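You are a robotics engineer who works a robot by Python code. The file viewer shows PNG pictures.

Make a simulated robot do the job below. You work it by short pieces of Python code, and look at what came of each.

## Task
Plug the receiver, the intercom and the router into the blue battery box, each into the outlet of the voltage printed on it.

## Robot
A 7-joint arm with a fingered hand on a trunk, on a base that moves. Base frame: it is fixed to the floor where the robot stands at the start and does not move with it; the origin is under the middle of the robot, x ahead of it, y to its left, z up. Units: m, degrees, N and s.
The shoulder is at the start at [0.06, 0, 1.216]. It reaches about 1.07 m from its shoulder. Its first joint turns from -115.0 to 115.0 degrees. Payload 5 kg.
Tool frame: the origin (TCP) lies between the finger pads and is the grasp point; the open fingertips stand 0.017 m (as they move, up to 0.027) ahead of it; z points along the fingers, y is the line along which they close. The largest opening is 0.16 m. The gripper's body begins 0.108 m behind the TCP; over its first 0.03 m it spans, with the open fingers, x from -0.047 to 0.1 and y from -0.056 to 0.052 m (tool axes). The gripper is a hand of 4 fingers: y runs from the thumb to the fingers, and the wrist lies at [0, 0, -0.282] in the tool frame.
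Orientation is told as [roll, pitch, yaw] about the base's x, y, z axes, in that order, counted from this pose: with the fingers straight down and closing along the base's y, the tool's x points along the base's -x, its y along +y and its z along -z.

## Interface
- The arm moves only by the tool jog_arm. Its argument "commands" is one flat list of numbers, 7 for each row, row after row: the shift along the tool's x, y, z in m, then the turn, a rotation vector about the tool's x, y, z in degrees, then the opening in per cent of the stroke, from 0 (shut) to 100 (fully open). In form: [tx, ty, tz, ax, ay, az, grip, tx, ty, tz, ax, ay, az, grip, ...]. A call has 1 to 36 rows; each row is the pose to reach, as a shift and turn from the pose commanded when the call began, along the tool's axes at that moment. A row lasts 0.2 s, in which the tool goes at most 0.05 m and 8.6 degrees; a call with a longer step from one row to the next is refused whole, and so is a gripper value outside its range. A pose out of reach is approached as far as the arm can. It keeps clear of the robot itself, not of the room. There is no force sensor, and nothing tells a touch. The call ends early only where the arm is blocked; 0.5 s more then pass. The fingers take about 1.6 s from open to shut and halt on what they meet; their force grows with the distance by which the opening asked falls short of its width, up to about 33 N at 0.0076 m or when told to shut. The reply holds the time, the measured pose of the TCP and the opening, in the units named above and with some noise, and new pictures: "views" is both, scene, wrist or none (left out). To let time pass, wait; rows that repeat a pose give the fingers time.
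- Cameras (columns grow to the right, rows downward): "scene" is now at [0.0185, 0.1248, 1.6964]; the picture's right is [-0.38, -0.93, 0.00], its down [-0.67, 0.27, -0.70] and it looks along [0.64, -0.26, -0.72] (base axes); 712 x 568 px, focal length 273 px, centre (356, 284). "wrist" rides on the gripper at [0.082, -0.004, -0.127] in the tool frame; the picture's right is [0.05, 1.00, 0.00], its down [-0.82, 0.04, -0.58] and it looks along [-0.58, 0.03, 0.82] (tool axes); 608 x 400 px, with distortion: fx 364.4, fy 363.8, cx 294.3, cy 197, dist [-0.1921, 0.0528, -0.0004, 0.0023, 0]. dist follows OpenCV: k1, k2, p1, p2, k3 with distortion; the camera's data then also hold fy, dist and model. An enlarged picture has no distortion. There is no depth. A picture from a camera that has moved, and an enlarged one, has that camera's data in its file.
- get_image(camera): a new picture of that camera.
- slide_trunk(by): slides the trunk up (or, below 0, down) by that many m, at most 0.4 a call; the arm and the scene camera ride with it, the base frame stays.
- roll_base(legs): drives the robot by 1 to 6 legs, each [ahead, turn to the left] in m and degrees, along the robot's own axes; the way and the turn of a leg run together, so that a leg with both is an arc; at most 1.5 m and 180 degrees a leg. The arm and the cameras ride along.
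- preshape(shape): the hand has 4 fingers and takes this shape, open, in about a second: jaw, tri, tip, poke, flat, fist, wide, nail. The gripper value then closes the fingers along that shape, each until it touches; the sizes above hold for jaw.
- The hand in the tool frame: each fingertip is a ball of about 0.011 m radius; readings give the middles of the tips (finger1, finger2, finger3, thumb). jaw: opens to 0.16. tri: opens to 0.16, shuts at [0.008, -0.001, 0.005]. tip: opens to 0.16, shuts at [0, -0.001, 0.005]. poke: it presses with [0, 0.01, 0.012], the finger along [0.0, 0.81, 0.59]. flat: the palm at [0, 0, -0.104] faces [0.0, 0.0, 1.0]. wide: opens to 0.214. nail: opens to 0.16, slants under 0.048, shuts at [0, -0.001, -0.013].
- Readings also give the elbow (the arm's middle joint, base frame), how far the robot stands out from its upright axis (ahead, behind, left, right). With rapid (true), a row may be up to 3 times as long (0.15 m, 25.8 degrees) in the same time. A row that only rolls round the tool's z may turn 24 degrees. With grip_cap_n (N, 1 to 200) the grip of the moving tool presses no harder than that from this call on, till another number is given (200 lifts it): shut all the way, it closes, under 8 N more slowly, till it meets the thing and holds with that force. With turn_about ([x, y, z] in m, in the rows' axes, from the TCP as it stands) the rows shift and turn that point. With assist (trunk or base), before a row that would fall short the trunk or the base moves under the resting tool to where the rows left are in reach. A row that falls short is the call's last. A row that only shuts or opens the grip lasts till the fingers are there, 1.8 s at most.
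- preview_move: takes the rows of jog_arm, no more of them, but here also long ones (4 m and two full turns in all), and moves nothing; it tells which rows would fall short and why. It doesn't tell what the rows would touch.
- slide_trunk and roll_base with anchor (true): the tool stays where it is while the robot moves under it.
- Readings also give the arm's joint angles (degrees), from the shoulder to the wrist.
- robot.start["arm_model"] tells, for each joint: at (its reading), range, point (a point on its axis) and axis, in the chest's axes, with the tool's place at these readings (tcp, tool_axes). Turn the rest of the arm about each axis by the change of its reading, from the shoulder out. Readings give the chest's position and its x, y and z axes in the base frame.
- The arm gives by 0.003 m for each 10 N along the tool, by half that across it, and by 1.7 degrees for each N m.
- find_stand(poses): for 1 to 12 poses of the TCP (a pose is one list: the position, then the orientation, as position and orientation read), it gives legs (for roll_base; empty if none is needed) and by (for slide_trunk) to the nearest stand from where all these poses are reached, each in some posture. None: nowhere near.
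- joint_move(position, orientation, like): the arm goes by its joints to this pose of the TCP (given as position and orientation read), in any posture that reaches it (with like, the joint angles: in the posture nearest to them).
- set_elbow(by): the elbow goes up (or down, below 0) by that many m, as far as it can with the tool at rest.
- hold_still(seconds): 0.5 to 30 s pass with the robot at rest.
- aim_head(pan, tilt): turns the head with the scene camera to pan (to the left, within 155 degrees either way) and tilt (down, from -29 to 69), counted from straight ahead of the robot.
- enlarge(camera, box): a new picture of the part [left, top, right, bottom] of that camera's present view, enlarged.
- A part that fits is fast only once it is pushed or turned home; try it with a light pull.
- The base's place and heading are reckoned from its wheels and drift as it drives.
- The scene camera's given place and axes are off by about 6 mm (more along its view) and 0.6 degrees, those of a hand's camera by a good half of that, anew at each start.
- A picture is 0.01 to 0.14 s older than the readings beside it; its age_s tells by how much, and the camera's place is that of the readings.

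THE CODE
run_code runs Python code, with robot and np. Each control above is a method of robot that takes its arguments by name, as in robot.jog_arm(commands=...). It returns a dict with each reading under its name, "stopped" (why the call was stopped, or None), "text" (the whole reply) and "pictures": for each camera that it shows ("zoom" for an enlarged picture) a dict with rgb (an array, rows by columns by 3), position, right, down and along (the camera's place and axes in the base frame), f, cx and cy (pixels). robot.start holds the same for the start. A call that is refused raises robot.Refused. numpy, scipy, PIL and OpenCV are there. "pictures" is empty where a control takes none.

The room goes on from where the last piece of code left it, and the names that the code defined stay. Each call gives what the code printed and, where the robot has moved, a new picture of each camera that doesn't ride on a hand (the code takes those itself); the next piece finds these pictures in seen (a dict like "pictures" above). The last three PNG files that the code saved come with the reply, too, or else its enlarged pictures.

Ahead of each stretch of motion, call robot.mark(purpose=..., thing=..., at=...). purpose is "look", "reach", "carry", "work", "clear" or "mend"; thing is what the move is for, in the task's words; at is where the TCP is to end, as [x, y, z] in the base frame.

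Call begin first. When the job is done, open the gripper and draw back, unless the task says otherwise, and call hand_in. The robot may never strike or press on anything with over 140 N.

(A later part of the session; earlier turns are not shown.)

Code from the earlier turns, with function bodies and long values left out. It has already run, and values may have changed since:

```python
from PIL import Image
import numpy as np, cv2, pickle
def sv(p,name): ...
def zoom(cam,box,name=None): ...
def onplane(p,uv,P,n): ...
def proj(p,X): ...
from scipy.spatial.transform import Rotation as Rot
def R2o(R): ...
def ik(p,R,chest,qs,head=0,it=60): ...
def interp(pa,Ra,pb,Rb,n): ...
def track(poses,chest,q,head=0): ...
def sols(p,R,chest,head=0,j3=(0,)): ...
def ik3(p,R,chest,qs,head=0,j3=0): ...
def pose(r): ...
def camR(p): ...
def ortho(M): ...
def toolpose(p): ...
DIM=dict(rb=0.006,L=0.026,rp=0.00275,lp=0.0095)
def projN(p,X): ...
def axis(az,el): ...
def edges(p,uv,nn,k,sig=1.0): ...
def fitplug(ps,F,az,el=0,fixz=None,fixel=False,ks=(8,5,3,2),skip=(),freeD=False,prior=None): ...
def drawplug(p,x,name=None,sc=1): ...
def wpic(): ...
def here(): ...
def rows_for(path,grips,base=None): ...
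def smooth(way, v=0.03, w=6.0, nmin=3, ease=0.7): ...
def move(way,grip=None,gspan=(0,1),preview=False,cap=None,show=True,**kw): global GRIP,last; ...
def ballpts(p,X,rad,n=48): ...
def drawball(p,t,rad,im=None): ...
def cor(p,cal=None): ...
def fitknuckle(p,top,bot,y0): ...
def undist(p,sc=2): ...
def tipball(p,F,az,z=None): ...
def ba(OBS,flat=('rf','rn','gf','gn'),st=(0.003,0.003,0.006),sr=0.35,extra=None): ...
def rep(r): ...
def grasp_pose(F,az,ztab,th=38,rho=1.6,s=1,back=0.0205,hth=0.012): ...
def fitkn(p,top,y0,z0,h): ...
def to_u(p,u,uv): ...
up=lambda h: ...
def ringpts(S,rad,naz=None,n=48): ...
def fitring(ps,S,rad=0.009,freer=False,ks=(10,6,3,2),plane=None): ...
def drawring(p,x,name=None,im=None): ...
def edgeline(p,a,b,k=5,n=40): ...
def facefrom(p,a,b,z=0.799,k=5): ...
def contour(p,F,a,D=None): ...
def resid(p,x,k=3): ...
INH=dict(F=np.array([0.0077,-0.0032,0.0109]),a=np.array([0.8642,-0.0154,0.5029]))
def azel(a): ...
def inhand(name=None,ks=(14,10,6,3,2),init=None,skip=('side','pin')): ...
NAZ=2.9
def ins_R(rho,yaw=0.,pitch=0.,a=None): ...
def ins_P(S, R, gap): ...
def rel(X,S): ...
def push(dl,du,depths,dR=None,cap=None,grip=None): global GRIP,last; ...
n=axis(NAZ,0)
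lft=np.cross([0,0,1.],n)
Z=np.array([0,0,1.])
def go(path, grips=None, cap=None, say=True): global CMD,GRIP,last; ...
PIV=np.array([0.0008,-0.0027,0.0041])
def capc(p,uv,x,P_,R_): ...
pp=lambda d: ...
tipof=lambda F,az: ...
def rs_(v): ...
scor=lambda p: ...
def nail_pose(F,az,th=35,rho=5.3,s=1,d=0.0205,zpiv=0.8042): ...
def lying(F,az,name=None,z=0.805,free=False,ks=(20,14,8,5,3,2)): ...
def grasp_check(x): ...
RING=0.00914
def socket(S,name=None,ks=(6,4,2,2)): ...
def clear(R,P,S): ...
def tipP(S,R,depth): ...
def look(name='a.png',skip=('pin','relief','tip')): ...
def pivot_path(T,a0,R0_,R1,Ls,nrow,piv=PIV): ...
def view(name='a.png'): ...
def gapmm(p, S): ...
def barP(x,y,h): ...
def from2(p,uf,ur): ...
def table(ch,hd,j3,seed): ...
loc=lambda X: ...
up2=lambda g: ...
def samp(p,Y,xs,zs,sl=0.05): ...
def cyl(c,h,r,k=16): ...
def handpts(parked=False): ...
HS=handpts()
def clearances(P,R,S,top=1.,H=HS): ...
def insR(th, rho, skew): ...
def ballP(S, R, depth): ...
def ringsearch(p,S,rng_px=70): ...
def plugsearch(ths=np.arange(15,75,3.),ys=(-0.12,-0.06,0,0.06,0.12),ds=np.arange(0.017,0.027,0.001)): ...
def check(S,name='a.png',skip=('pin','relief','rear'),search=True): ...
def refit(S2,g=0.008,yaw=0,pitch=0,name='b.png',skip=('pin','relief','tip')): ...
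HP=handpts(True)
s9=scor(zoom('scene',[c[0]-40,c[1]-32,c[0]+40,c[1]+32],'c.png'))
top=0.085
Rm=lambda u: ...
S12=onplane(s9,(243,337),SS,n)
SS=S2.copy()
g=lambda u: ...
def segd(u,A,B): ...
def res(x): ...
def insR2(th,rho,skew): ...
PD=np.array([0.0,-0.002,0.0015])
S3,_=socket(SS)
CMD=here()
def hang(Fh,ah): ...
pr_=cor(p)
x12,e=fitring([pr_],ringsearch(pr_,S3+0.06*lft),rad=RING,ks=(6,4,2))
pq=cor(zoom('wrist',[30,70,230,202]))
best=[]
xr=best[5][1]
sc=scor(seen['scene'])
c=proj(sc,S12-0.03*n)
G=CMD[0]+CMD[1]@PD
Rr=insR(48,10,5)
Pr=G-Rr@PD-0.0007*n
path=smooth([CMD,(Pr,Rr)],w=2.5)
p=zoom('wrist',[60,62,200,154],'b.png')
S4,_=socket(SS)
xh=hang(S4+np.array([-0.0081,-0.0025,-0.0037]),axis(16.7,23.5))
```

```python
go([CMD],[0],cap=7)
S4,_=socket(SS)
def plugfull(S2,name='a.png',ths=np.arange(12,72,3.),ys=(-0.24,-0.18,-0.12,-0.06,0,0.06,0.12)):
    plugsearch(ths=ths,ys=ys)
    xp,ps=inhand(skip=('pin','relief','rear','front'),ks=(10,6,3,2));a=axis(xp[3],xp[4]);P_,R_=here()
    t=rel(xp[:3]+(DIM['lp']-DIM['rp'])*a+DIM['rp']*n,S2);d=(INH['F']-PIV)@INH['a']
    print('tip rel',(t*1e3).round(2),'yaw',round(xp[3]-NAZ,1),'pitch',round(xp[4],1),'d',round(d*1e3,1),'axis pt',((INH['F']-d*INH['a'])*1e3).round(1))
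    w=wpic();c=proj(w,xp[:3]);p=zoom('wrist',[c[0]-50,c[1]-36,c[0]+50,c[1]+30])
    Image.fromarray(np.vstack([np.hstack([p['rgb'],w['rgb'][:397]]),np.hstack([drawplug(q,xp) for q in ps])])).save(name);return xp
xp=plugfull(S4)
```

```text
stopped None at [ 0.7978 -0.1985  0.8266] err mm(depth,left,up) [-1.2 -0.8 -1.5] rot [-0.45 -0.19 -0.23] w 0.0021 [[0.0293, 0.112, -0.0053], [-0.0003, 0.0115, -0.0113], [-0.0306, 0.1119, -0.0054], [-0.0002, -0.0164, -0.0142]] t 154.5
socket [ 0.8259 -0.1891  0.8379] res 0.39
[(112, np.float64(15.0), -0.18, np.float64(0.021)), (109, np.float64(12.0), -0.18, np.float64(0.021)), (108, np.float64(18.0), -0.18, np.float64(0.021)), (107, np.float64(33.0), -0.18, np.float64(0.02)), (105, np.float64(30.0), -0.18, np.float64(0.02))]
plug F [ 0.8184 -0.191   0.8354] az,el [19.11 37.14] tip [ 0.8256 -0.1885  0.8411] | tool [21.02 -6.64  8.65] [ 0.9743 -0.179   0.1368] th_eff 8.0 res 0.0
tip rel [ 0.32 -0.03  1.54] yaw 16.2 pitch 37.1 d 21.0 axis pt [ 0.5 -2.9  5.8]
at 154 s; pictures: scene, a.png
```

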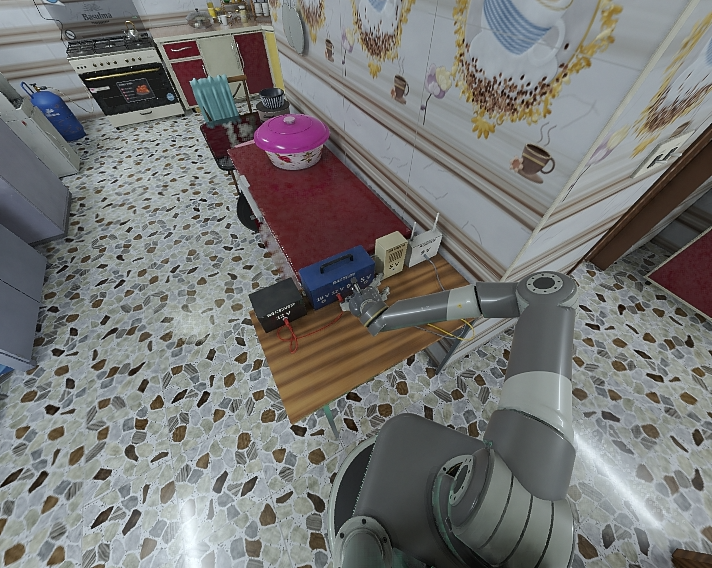

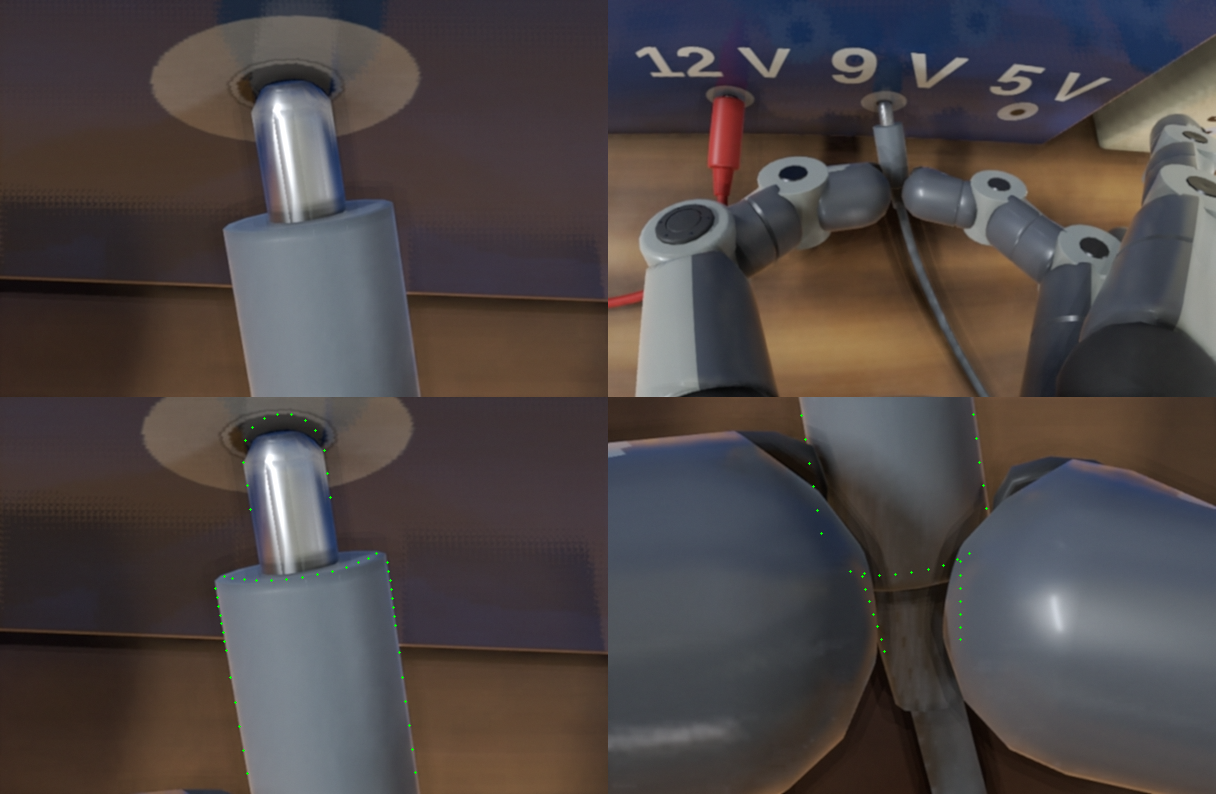

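```python
P_,R_=here()
for pit in (24,28,32):
    a=axis(17.5,pit);F=S4+np.array([-0.0022,-0.0005,-0.001])-0.0067*a;INH.update(F=R_.T@(F-P_),a=R_.T@a)
    xp,ps=inhand('a.png',skip=('pin','relief','front'),ks=(8,5,3,2));d=(INH['F']-PIV)@INH['a'];print(d,((INH['F']-d*INH['a'])*1e3).round(1))
```

```text
plug F [ 0.8184 -0.1916  0.8331] az,el [13.85 20.27] tip [ 0.827  -0.1894  0.8364] | tool [19.26 -6.49 10.19] [ 0.8831 -0.1963  0.4262] th_eff 25.8 res 0.0
0.01964319383311846 [ 1.9 -2.6  1.8]
plug F [ 0.8175 -0.1912  0.835 ] az,el [19.2  35.54] tip [ 0.8248 -0.1887  0.8405] | tool [20.05 -6.47  8.27] [ 0.9683 -0.1903  0.1617] th_eff 9.5 res 0.0
0.02002991547690587 [ 0.7 -2.7  5. ]
plug F [ 0.8176 -0.1913  0.8347] az,el [18.47 35.4 ] tip [ 0.8249 -0.1889  0.8401] | tool [19.89 -6.44  8.58] [ 0.969  -0.1815  0.1679] th_eff 9.8 res 0.0
0.019930071327247556 [ 0.6 -2.8  5.2]
at 154 s; pictures: a.png
```

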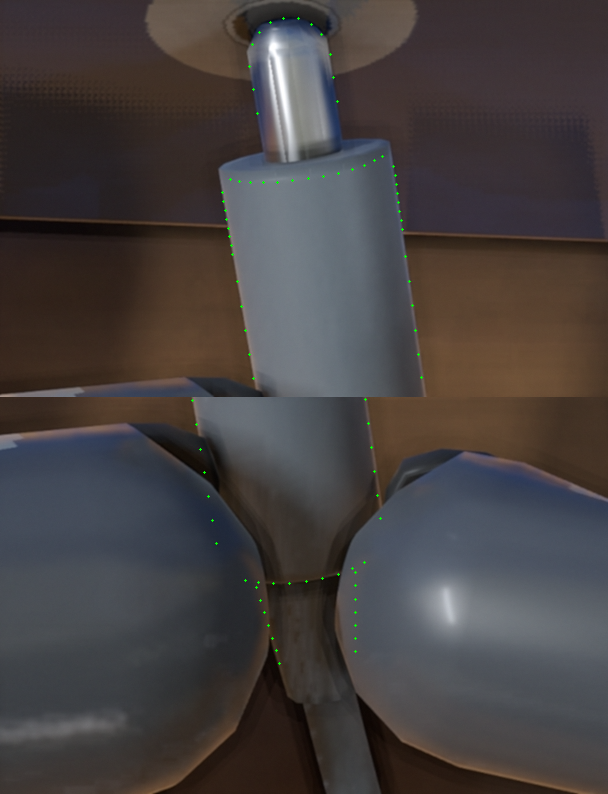

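```python
P_,R_=here();ball=S4-0.0019*n-0.0005*lft-0.0012*Z;G=P_+R_@np.array([0.0008,-0.0027,0.0038]);a=(ball-G)/np.linalg.norm(ball-G);print(azel(a),np.linalg.norm(ball-G)-0.0067)
INH.update(F=R_.T@(ball-0.0067*a-P_),a=R_.T@a);print(INH)
SS=np.array([0.8264,-0.1886,0.8381])
R1=ins_R(8,yaw=0,pitch=6);P1=ballP(S4,R1,-0.003)
print(R2o(R1),'th',np.degrees(np.arccos(-R1[2,2])),clearances(P1,R1,S4,top),clearances(ballP(S4,R1,0.0022),R1,S4,top))
rv=Rot.from_matrix(R1@R_.T).as_rotvec();bt=R_.T@(ball-P_);b1=P1+R1@bt;path=[]
for t_ in np.linspace(0,1,8)[1:]:
    u=0.4*t_+0.6*(3*t_**2-2*t_**3);R=Rot.from_rotvec(rv*u).as_matrix()@R_;b=ball+(b1-ball)*min(1,2.2*t_);path.append((b-R@bt,R))
print([clearances(p_,R,S4,top)['face'] for p_,R in path])
CMD=(P_,R_);print(robot.preview_move(commands=rows_for(path,[0]*len(path),CMD))['text'])
```

```text
(np.float64(16.284436801562013), np.float64(27.811010239954125)) 0.020096731203021242
{'F': array([ 0.0196, -0.0066,  0.0098]), 'a': array([ 0.9341, -0.195 ,  0.2989])}
[ 0.3222 14.3124 -6.8796] th 26.03658166532949 {'table': 23.5, 'right': 111.5, 'face': 15.9, 'over': 13.8} {'table': 23.5, 'right': 111.5, 'face': 10.7, 'over': 19.0}
[5.5, 7.9, 10.4, 12.1, 13.7, 15.0, 15.9]
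every row is in reach
fingertips at the last pose, as now bent (base frame): [[0.799, -0.306, 0.867], [0.785, -0.204, 0.849], [0.745, -0.3, 0.842], [0.788, -0.176, 0.848]]
at 154 s; pictures: scene
```

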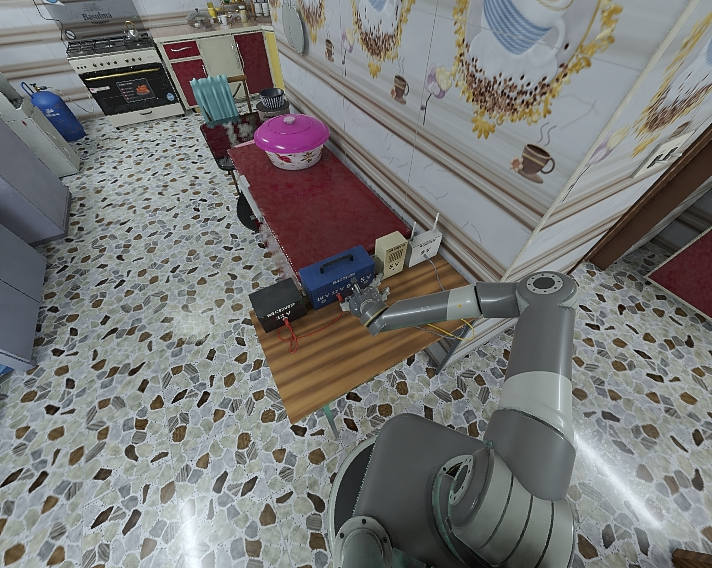

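```python
print('top right',onplane(s9,(570,62),SS,n),'top left',onplane(s9,(8,305),SS,n),'bottom right',onplane(s9,(556,243),SS,n))
cam=P1+HS['cam']@R1.T;print(cam.round(3))
```

```text
top right [ 0.8315 -0.2888  0.9258] top left [ 0.8186 -0.0356  0.9271] bottom right [ 0.8315 -0.2885  0.8011]
[[ 0.838 -0.163  0.98 ]
 [ 0.833 -0.195  0.984]
 [ 0.837 -0.16   1.009]
 [ 0.831 -0.191  1.012]
 [ 0.819 -0.162  0.962]
 [ 0.814 -0.194  0.966]]
at 154 s; pictures: none, as the robot has not moved
```

```python
top=0.089
robot.mark(purpose='work',thing='grey plug into the 9 V outlet',at=[0.803,-0.19,0.838])
go(path,cap=14)
S5,_=socket(SS)
xp,ps=inhand('a.png',skip=('pin','relief','front'),ks=(8,5,3,2));a=axis(xp[3],xp[4])
print('fit tip',(rel(xp[:3]+0.0067*a+0.00275*n,S5)*1e3).round(1),'prior tip',(rel(here()[0]+here()[1]@bt+0.00275*n,S5)*1e3).round(1))
p,q=view('b.png')
```

```text
stopped None at [ 0.7912 -0.1939  0.8374] err mm(depth,left,up) [ 0.3 -1.2 -1.1] rot [-0.04  0.37  0.11] w 0.0 [[0.0296, 0.095, 0.004], [-0.0002, 0.0061, -0.0133], [-0.0302, 0.0949, 0.005], [0.0003, -0.0106, -0.0149]] t 156.3
socket [ 0.8255 -0.1887  0.837 ] res 0.34
plug F [ 0.818  -0.1886  0.8537] az,el [-26.84 -73.4 ] tip [ 0.8204 -0.1898  0.8446] | tool [30.47 -7.46 -4.88] [-0.1579 -0.0256  0.9871] th_eff 80.9 res 0.0
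fit tip [-3.1 -0.5 10.3] prior tip [-2.3 -1.6 -0.3]
at 156 s; pictures: scene, a.png, b.png
```

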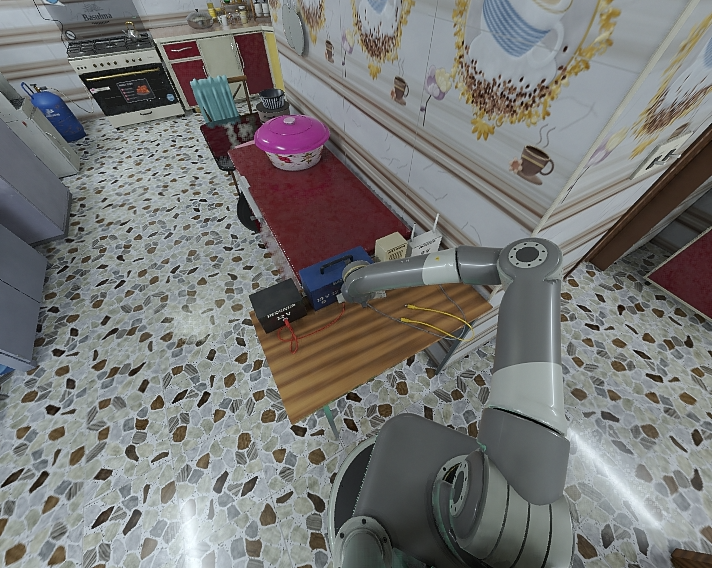

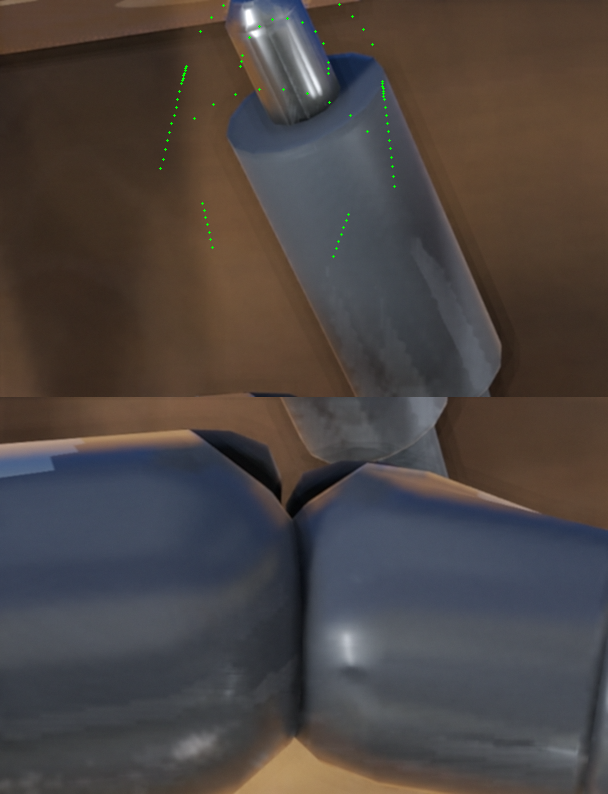

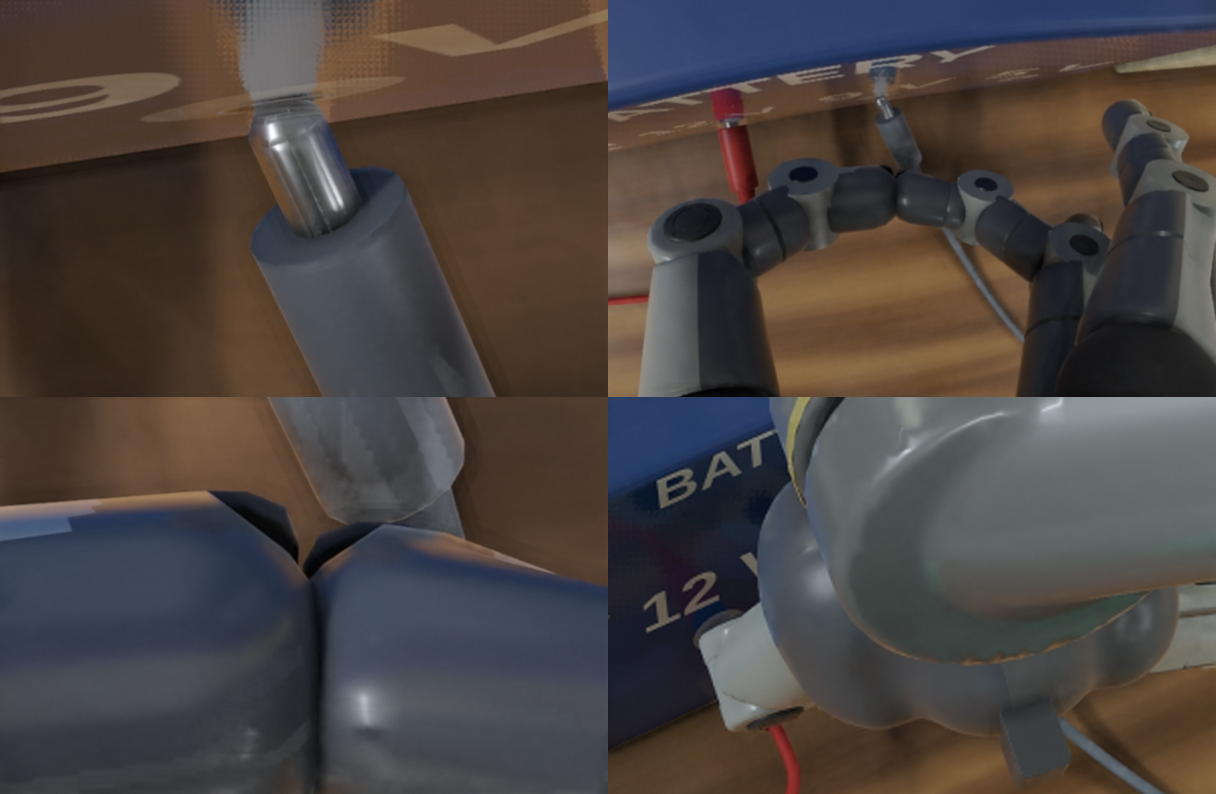

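```python
PT=np.array([0,-0.001,0.005])
Rr=insR(52,7,4)
Gr=S5-0.0255*n-0.0075*lft-0.0135*Z;Pr=Gr-Rr@PT
Pu=Pr-0.022*Rr[:,2]+0.034*Z
print(Pu,clearances(Pu,Rr,S5,top,HP),clearances(Pr,Rr,S5,top))
robot.mark(purpose='mend',thing='grey plug that slipped at the 9 V outlet',at=list(map(float,Pr)))
CMD=here();P0,R0=CMD
path=smooth([CMD,(P0+0.012*Z-0.004*n,R0),(Pu,Rr)],v=0.012,w=6)
go(path,list(np.linspace(0,40,len(path))))
r=robot.preshape(shape='tip');print(r['text']);GRIP=100
w=wpic();sv(w,'a.png')
c=proj(w,S5-0.02*n+0.03*lft);p=zoom('wrist',[c[0]-100,c[1]-60,c[0]+100,c[1]+72],'b.png')
```

```text
[ 0.779  -0.196   0.8739] {'table': 64.6, 'right': 138.9, 'face': 37.9, 'over': -37.9} {'table': 2.4, 'right': 116.5, 'face': 3.7, 'over': -3.7}
stopped None at [ 0.7805 -0.1943  0.8738] err mm(depth,left,up) [ 1.6  1.6 -0.1] rot [ 0.17 -0.18  0.11] w 0.0573 [[0.0301, 0.1225, -0.0131], [0.0001, 0.0425, 0.0], [-0.0289, 0.1251, -0.0153], [0.0002, -0.0429, -0.0031]] t 158.2
t: 159.1
position: [0.7791, -0.1948, 0.8725]
orientation: [11.1, 52.1, -172.4]
grip_width: 0.16
shape: tip
fingertips: [[0.0301, 0.1225, -0.0131], [0.0003, 0.0899, 0.0064], [-0.0289, 0.1251, -0.0153], [-0.0004, -0.0912, 0.0051]]
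joint angles: [20.3, 85.4, 61.9, 123.7, 33.1, -63.4, 15.9]
elbow: [0.3316, -0.4411, 1.2189]
trunk travel left (down, up): [-0.82, 0.17]
robot x, y, heading: [0.1151, -0.0513, -48.1]
stands out: [0.655, 0.302, 0.483, 0.345]
chest position: [0.1185, -0.0522, 1.2087]
chest axes: [[0.6669, -0.7452, -0.0001], [0.7452, 0.6669, -0.0001], [0.0001, 0.0, 1.0]]
head pan, tilt: [22.0, 53.0]
at 159 s; pictures: scene, a.png, b.png
```

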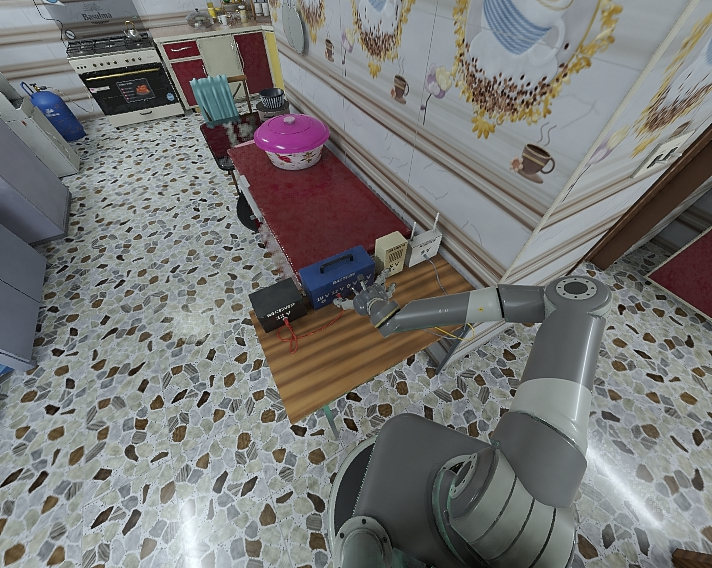

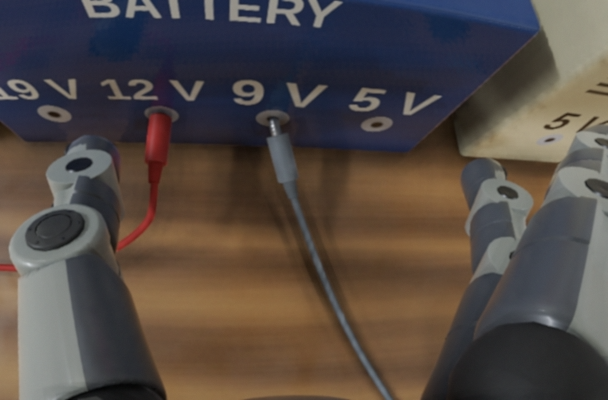

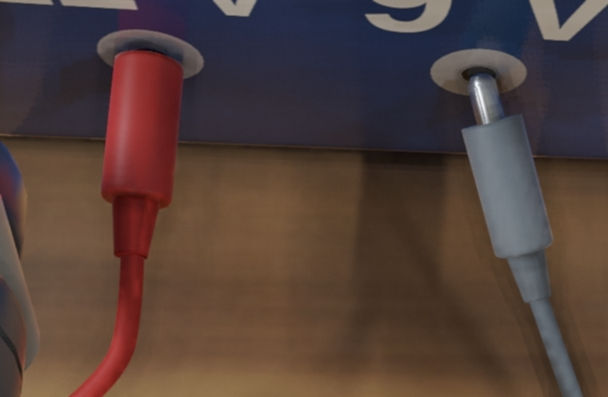

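```python
S6,_=socket(SS)
def leanfit(S,az,el,name='a.png',off=(-0.0019,-0.0005,-0.0012)):
    ball=S+off[0]*n+off[1]*lft+off[2]*Z;a=axis(az,el);F=ball-0.0067*a
    w=wpic();c=proj(w,F-0.012*a);pA=cor(zoom('wrist',[c[0]-80,c[1]-54,c[0]+80,c[1]+51]))
    pri=lambda y:np.array([(y[2]+0.0067*axis(y[3],y[4])[2]-ball[2])*1e3*4])
    xh,e=fitplug([pA],F,az,el,ks=(10,6,3,2),skip=('tip','front'),prior=pri);P_,R_=toolpose(w);a=axis(xh[3],xh[4])
    Ft=R_.T@(xh[:3]-P_);at=R_.T@a;d=(Ft-PT)@at
    print(xh[:5],'ball',(rel(xh[:3]+0.0067*a,S)*1e3).round(1),'d',round(d*1e3,1),'axis point in tool',((Ft-d*at)*1e3).round(1),at)
    Image.fromarray(np.hstack([drawplug(pA,xh)[:397],w['rgb'][:397]])).save(name);return xh
for el in (22,27,32):xh=leanfit(S6,19,el)
```

```text
socket [ 0.8278 -0.188   0.8386] res 0.26
[ 0.8196 -0.191   0.8351 20.0641 19.8712] ball [-2.3 -0.8 -1.2] d 19.8 axis point in tool [-23.   -2.9  44.6] [ 0.832  -0.2968  0.4688]
[ 0.8195 -0.1911  0.8352 20.0032 19.519 ] ball [-2.4 -0.8 -1.2] d 20.0 axis point in tool [-23.1  -2.8  44.3] [ 0.8288 -0.2973  0.4741]
[ 0.8198 -0.1914  0.8349 15.9014 21.6477] ball [-2.1 -1.6 -1.2] d 18.9 axis point in tool [-22.8  -4.2  45.4] [ 0.8557 -0.226   0.4656]
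at 159 s; pictures: a.png
```

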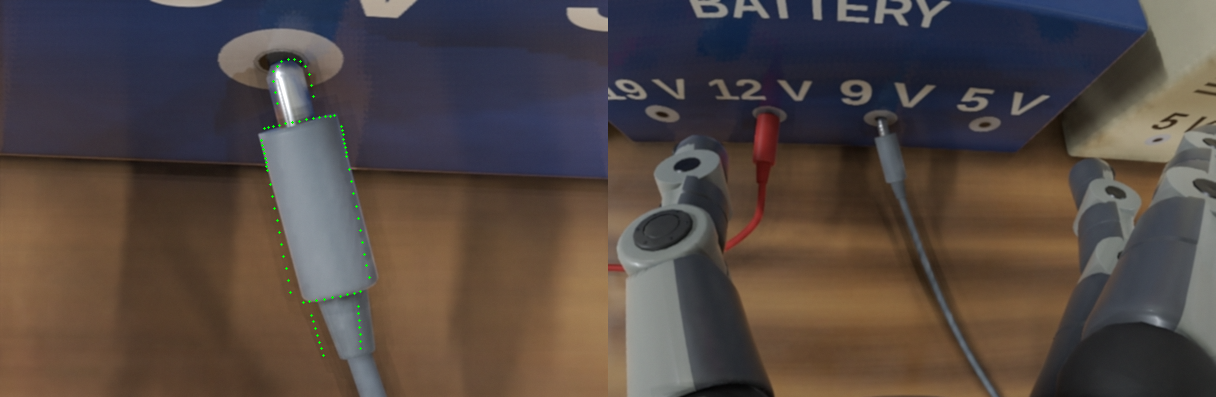

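```python
xh=leanfit(S6,20,21);ah=axis(xh[3],22);Gr=xh[:3]-0.0185*ah;Pr=Gr-Rr@PT;print(Pr,clearances(Pr,Rr,S6,top))
CMD=here();P0,R0=CMD
ts=[0.0,0.02,0.07,0.15,0.26,0.4,0.56,0.72,0.86,0.96,1.0]
path=[(P0+(Pr-P0)*t_,Rr) for t_ in ts];gs=list(np.clip(100-13*np.arange(1,12),18,100))
go(path,gs)
S7,_=socket(SS);xh=leanfit(S7,20,22)
```

```text
[ 0.8195 -0.1911  0.8351 20.0837 19.9667] ball [-2.4 -0.8 -1.2] d 19.6 axis point in tool [-23.   -2.9  44.7] [ 0.8328 -0.2967  0.4673]
[ 0.7995 -0.1975  0.8313] {'table': 7.2, 'right': 116.7, 'face': 3.0, 'over': -3.0}
stopped None at [ 0.7988 -0.1988  0.831 ] err mm(depth,left,up) [-0.7 -1.2 -0.3] rot [-0.24  0.05  0.08] w 0.0292 [[0.0301, 0.1245, -0.0152], [0.0001, 0.0215, 0.0059], [-0.0302, 0.1219, -0.012], [-0.0002, -0.0283, 0.0041]] t 162.8
socket [ 0.8274 -0.1892  0.8377] res 0.26
[ 0.8192 -0.1923  0.8342 20.1591 20.6288] ball [-2.4 -0.8 -1.1] d 18.5 axis point in tool [-0.1 -1.   5.2] [ 0.8427 -0.2915  0.4527]
at 163 s; pictures: scene, a.png
```

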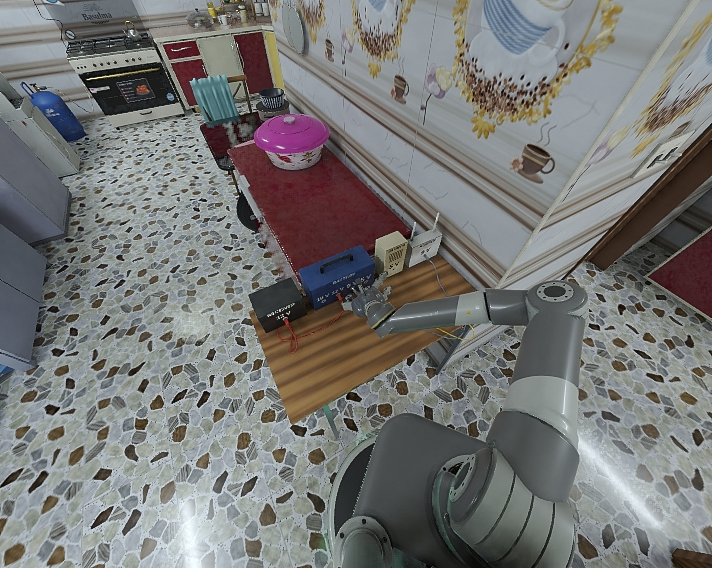

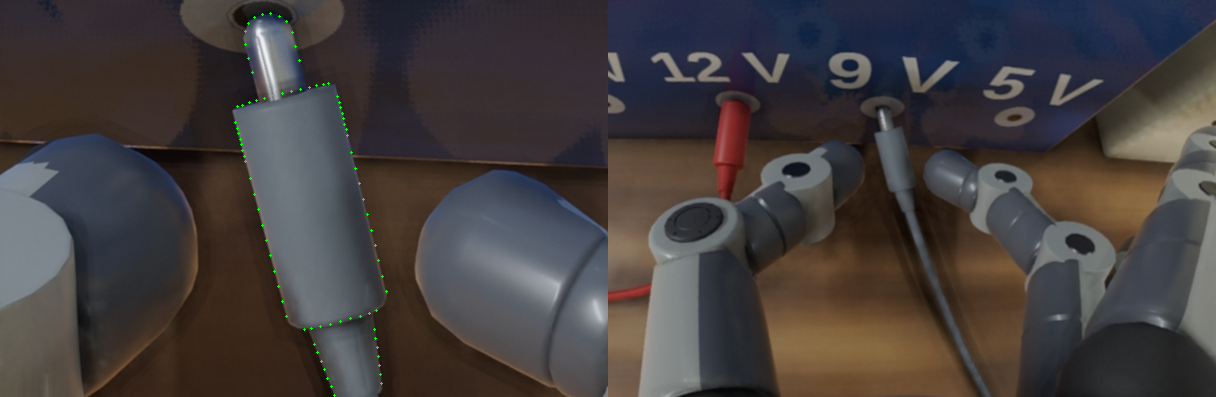

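```python
go([CMD],[0],cap=9)
S7,_=socket(SS);xh=leanfit(S7,17,22)
```

```text
stopped None at [ 0.7987 -0.1991  0.8313] err mm(depth,left,up) [-0.9 -1.5 -0. ] rot [-0.24  0.07  0.08] w 0.0102 [[0.0297, 0.1094, -0.0039], [0.0003, 0.0125, 0.0065], [-0.0301, 0.1102, -0.0034], [0.0001, -0.0171, 0.0037]] t 164.5
socket [ 0.8274 -0.1893  0.8377] res 0.29
[ 0.818  -0.191   0.834  20.186  22.0006] ball [-3.5  0.6 -1.2] d 17.9 axis point in tool [-0.7 -2.9  5.2] [ 0.855  -0.2859  0.4327]
at 165 s; pictures: scene, a.png
```

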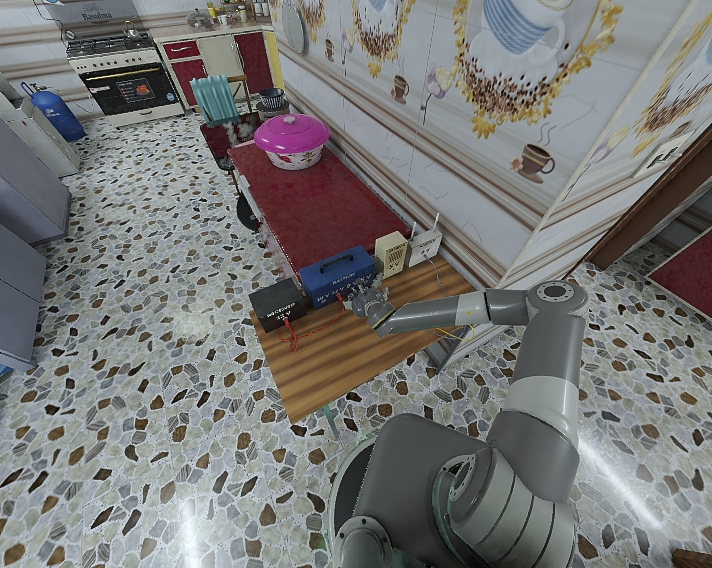

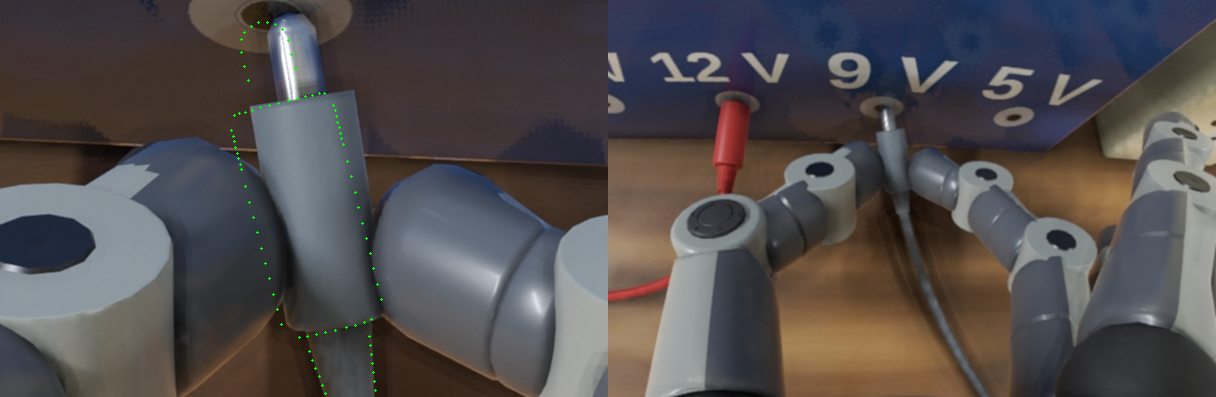

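```python
xh=leanfit(S7,13,22,off=(-0.0027,-0.0032,-0.0008))
P_,R_=here();ah=axis(xh[3],xh[4]);INH.update(F=R_.T@(xh[:3]-P_),a=R_.T@ah)
xp,ps=inhand('b.png',skip=('side','relief','front'),ks=(4,3,2))
```

```text
[ 0.8186 -0.1935  0.8347 14.3591 20.408 ] ball [-2.8 -2.5 -0.7] d 17.9 axis point in tool [ 0.1 -1.8  4.5] [ 0.8499 -0.203   0.4862]
plug F [ 0.8187 -0.1934  0.8349] az,el [15.75 26.25] tip [ 0.8269 -0.1911  0.8391] | tool [15.54 -5.51 13.17] [ 0.8971 -0.2014  0.3932] th_eff 23.7 res 0.0
at 165 s; pictures: a.png, b.png
```

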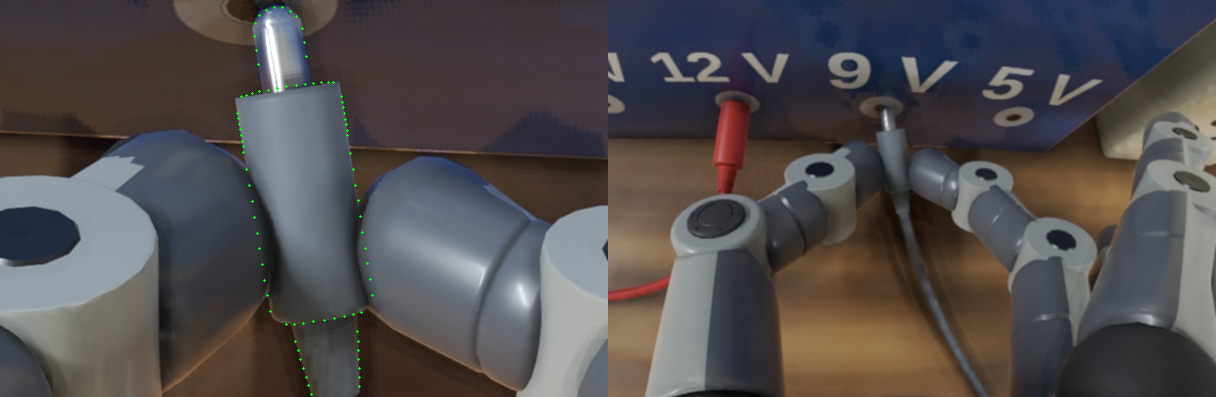

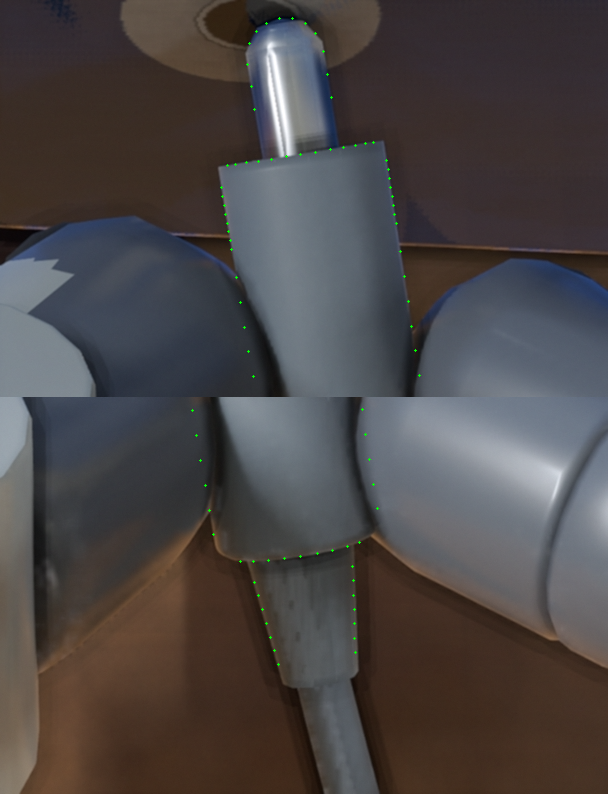

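```python
a=np.array([0.875,-0.202,0.44]);a/=np.linalg.norm(a);INH.update(F=np.array([0.0154,-0.0055,0.0133]),a=a)
P_,R_=here();bt=INH['F']+0.0067*INH['a'];ball=P_+R_@bt
R1=ins_R(7,yaw=1,pitch=8);P1=ballP(S7,R1,-0.003)
print('th',np.degrees(np.arccos(-R1[2,2])),clearances(P1,R1,S7,top),clearances(ballP(S7,R1,0.0022),R1,S7,top))
rv=Rot.from_matrix(R1@R_.T).as_rotvec();b1=P1+R1@bt;path=[]
for t_ in np.linspace(0,1,7)[1:]:
    u=0.4*t_+0.6*(3*t_**2-2*t_**3);R=Rot.from_rotvec(rv*u).as_matrix()@R_;b=ball+(b1-ball)*min(1,2*t_);path.append((b-R@bt,R))
robot.mark(purpose='work',thing='grey plug into the 9 V outlet',at=[0.806,-0.19,0.839])
CMD=(P_,R_);go(path,cap=16)
def padcheck(S,name='a.png',ks=(10,6,3,2),skip=('side','relief')):
    S2,p2=socket(S);xp,ps=inhand(skip=skip,ks=ks);a=axis(xp[3],xp[4]);d=(INH['F']-PT)@INH['a']
    t=rel(xp[:3]+0.0067*a+0.00275*n,S2);print('tip rel',(t*1e3).round(2),'yaw',round(xp[3]-NAZ,1),'pitch',round(xp[4],1),'d',round(d*1e3,1),'axis pt',((INH['F']-d*INH['a'])*1e3).round(1))
    Image.fromarray(np.vstack([np.hstack([drawring(p2,np.r_[S2,RING]),wpic()['rgb'][:397]]),np.hstack([drawplug(p,xp) for p in ps])])).save(name);return S2,xp,t
S2,xp,t=padcheck(SS)
print('prior tip',(rel(here()[0]+here()[1]@bt+0.00275*n,S2)*1e3).round(1))
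```

```text
th 36.300052871489015 {'table': 16.9, 'right': 110.5, 'face': 15.3, 'over': -12.4} {'table': 16.9, 'right': 110.5, 'face': 10.1, 'over': -7.2}
stopped None at [ 0.7946 -0.1907  0.8399] err mm(depth,left,up) [0.6 1.5 0.9] rot [ 0.09 -0.38  0.01] w 0.0095 [[0.0301, 0.0986, 0.0027], [-0.0004, 0.0134, 0.0047], [-0.029, 0.0948, 0.004], [0.0002, -0.0172, 0.0024]] t 166.2
socket [ 0.8279 -0.1885  0.8376] res 0.47
plug F [ 0.8153 -0.1891  0.8385] az,el [ 2.7  10.99] tip [ 0.8246 -0.1887  0.8403] | tool [15.68 -4.79 12.82] [ 0.8977 -0.1764  0.4037] th_eff 24.2 res 0.0
tip rel [-3.21 -0.    2.21] yaw -0.2 pitch 11.0 d 17.9 axis pt [-0.4 -1.6  5.6]
prior tip [-3.   0.8  1.3]
at 166 s; pictures: scene, a.png
```

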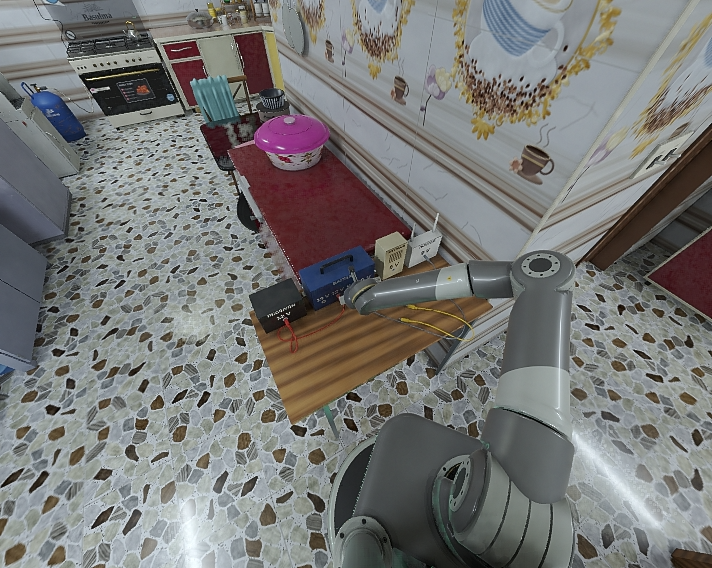

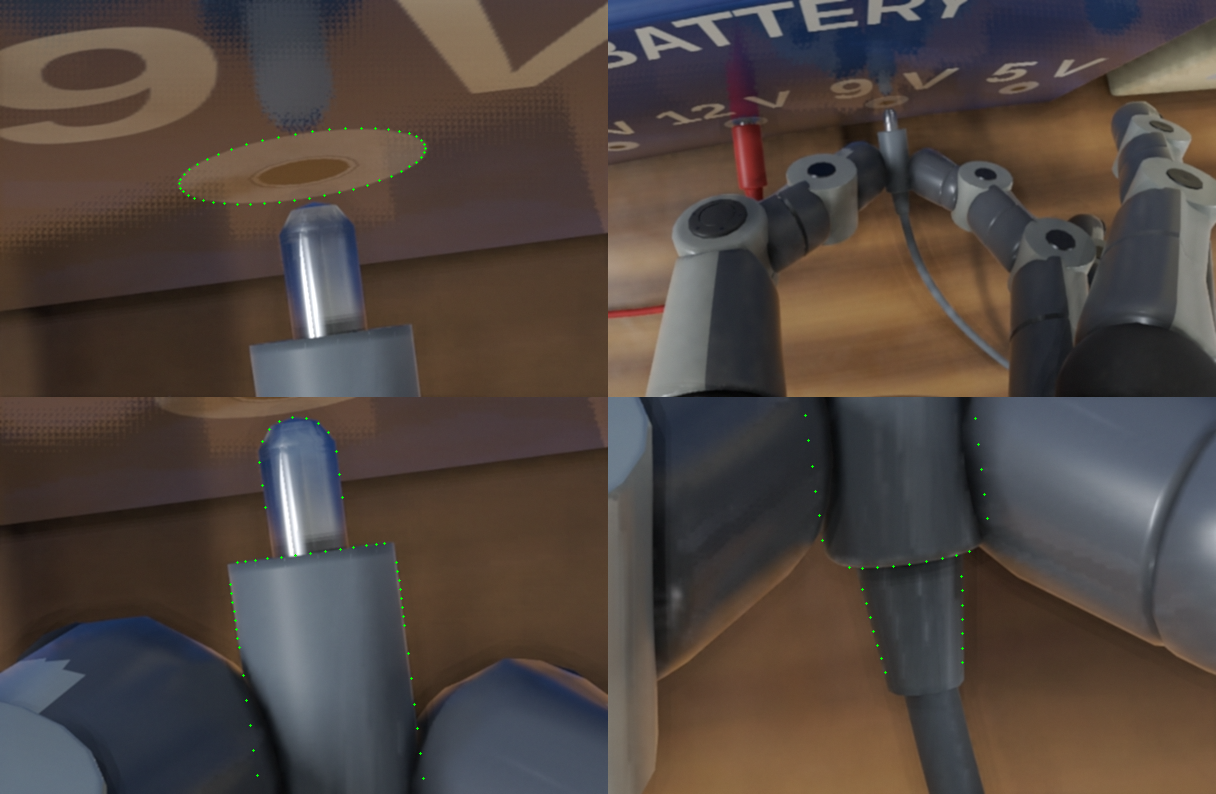

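```python
P0,R0=CMD
go(smooth([CMD,(P0-0.0011*Z+0.002*n,R0),(P0-0.0012*Z+0.0052*n,R0)],v=0.002))
S2,xp,t=padcheck(SS,skip=('side','relief','tip'))
```

```text
stopped None at [ 0.7988 -0.1901  0.8382] err mm(depth,left,up) [-0.5  1.9  0.4] rot [ 0.18 -0.27  0.09] w 0.0095 [[0.0301, 0.0986, 0.0027], [-0.0004, 0.0134, 0.0047], [-0.029, 0.0948, 0.004], [0.0002, -0.0172, 0.0024]] t 167.1
socket [ 0.8267 -0.1881  0.8372] res 0.26
plug F [ 0.8193 -0.1884  0.8365] az,el [ 3.02 10.84] tip [ 0.8285 -0.1879  0.8383] | tool [15.42 -4.85 12.85] [ 0.8969 -0.1807  0.4036] th_eff 24.2 res 0.0
tip rel [1.95 0.08 0.54] yaw 0.1 pitch 10.8 d 17.7 axis pt [-0.5 -1.7  5.7]
at 167 s; pictures: scene, a.png
```

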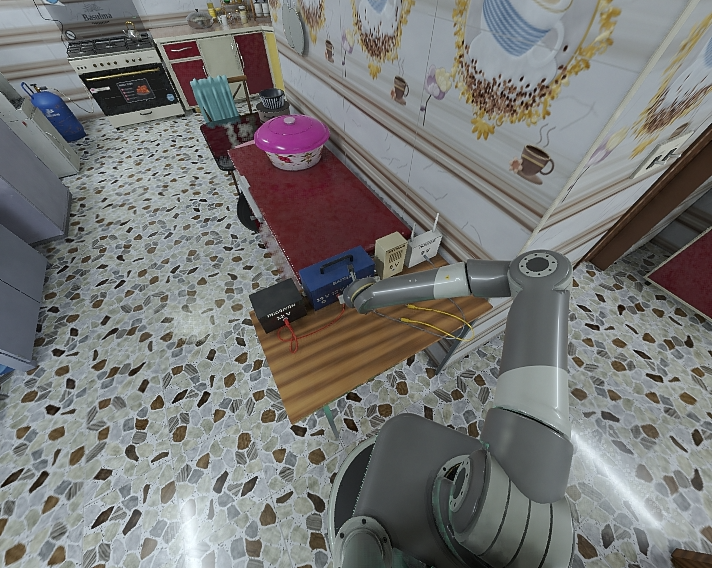

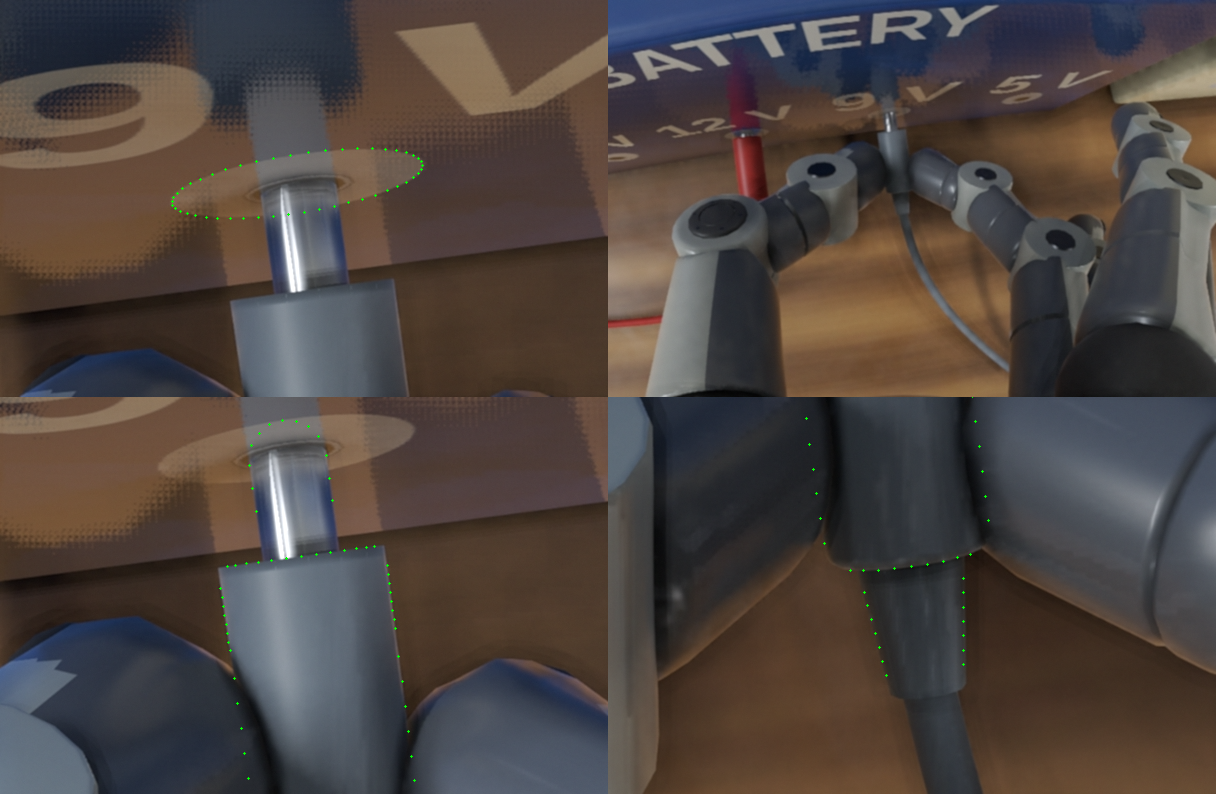

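```python
P0,R0=CMD;d=(INH['F']-PT)@INH['a'];PVT=INH['F']-d*INH['a'];a0=R0@INH['a'];Ls=d+0.0067
T=P0+R0@PVT+Ls*a0
R1=Rot.from_rotvec(lft*np.radians(6)).as_matrix()@R0
path=pivot_path(T+0.0005*n-0.0002*Z,a0,R0,R1,Ls,4,piv=PVT)
print(clearances(path[-1][0]+0.0075*n+0.0015*lft,R1,S2,top))
go(path,cap=16)
P0,R0=CMD
go(smooth([CMD,(P0+0.0115*n,R0)],v=0.002),cap=22)
p,q=view();print('gap',gapmm(p,S2))
```

```text
{'table': 24.7, 'right': 110.2, 'face': -1.1, 'over': 16.9}
stopped None at [ 0.7999 -0.1911  0.8428] err mm(depth,left,up) [-0.   0.8  0.5] rot [ 0.09 -0.36 -0.03] w 0.0095 [[0.0301, 0.0986, 0.0027], [-0.0004, 0.0134, 0.0047], [-0.029, 0.0948, 0.004], [0.0002, -0.0172, 0.0024]] t 168.2
stopped None at [ 0.8077 -0.1901  0.8422] err mm(depth,left,up) [-3.7  1.4 -0.2] rot [ 0.22  0.2  -0.23] w 0.0097 [[0.0305, 0.0959, 0.0042], [-0.0004, 0.0134, 0.0047], [-0.0301, 0.0939, 0.0038], [0.0005, -0.0159, 0.0028]] t 169.8
gap -0.2
at 170 s; pictures: scene, a.png
```

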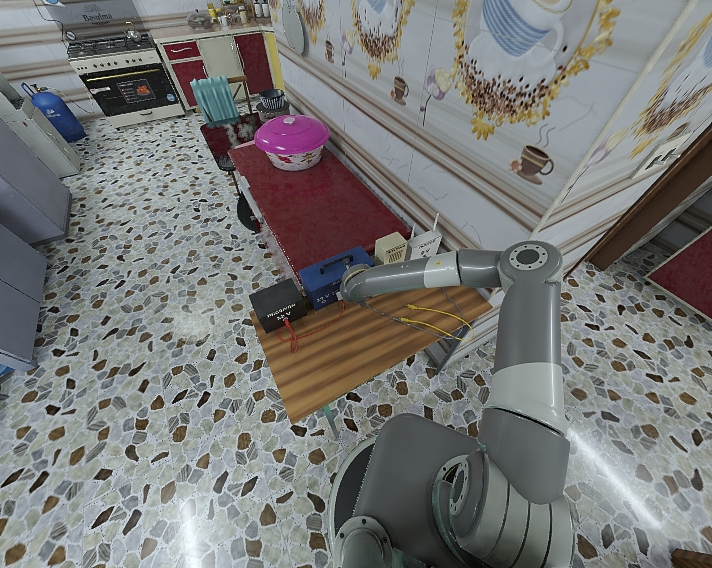

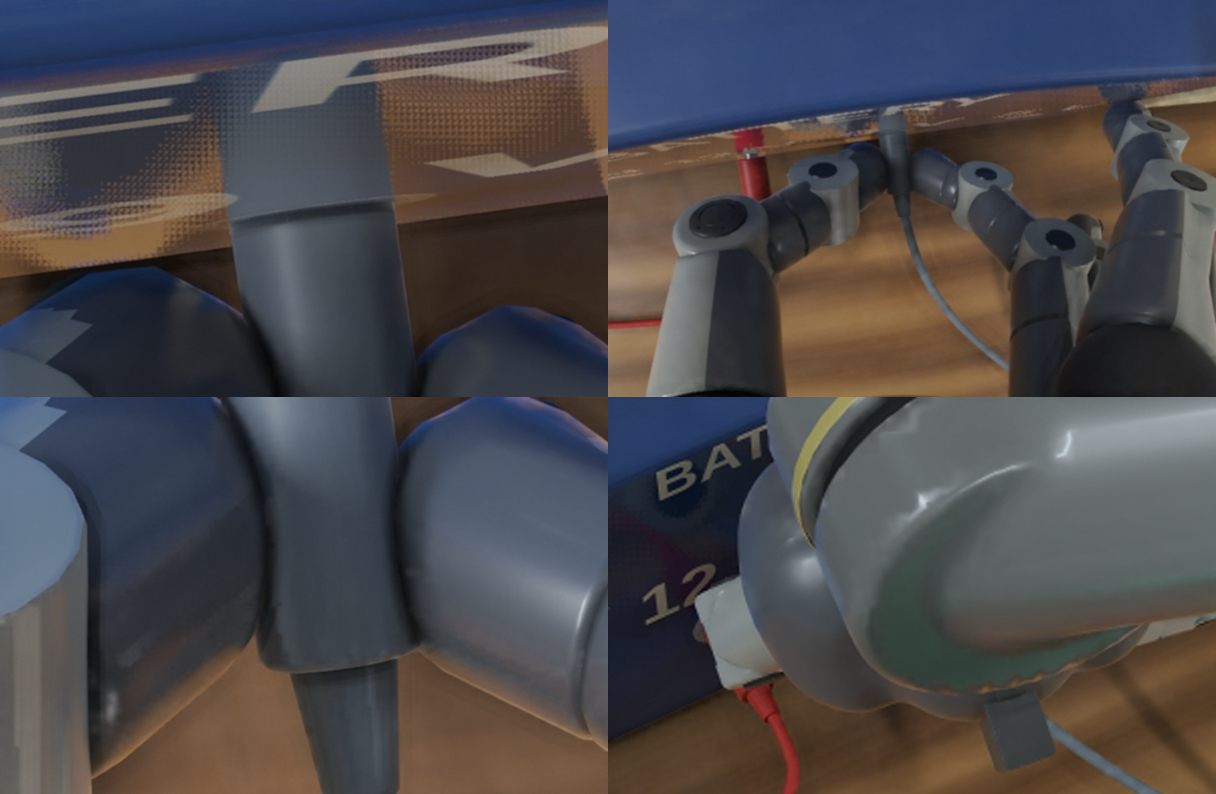

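```python
robot.mark(purpose='work',thing='light pull on the grey plug in the 9 V outlet',at=[0.803,-0.191,0.842])
P0,R0=CMD
go([(P0-k*n,R0) for k in (0.002,0.004,0.006,0.0075,0.0085)],cap=3)
p,q=view();print('gap',gapmm(p,S2))
w=wpic();c=proj(w,S2+0.06*lft-0.008*n);pr_=zoom('wrist',[c[0]-50,c[1]-30,c[0]+50,c[1]+36],'b.png')
```

```text
stopped None at [ 0.8047 -0.1899  0.8434] err mm(depth,left,up) [1.8 1.8 1. ] rot [ 0.06 -0.18 -0.02] w 0.0099 [[0.0307, 0.1077, -0.0021], [-0.0007, 0.0139, 0.0062], [-0.0291, 0.1068, -0.0023], [0.0002, -0.0175, 0.0042]] t 171.3
gap -0.2
at 171 s; pictures: scene, a.png, b.png
```

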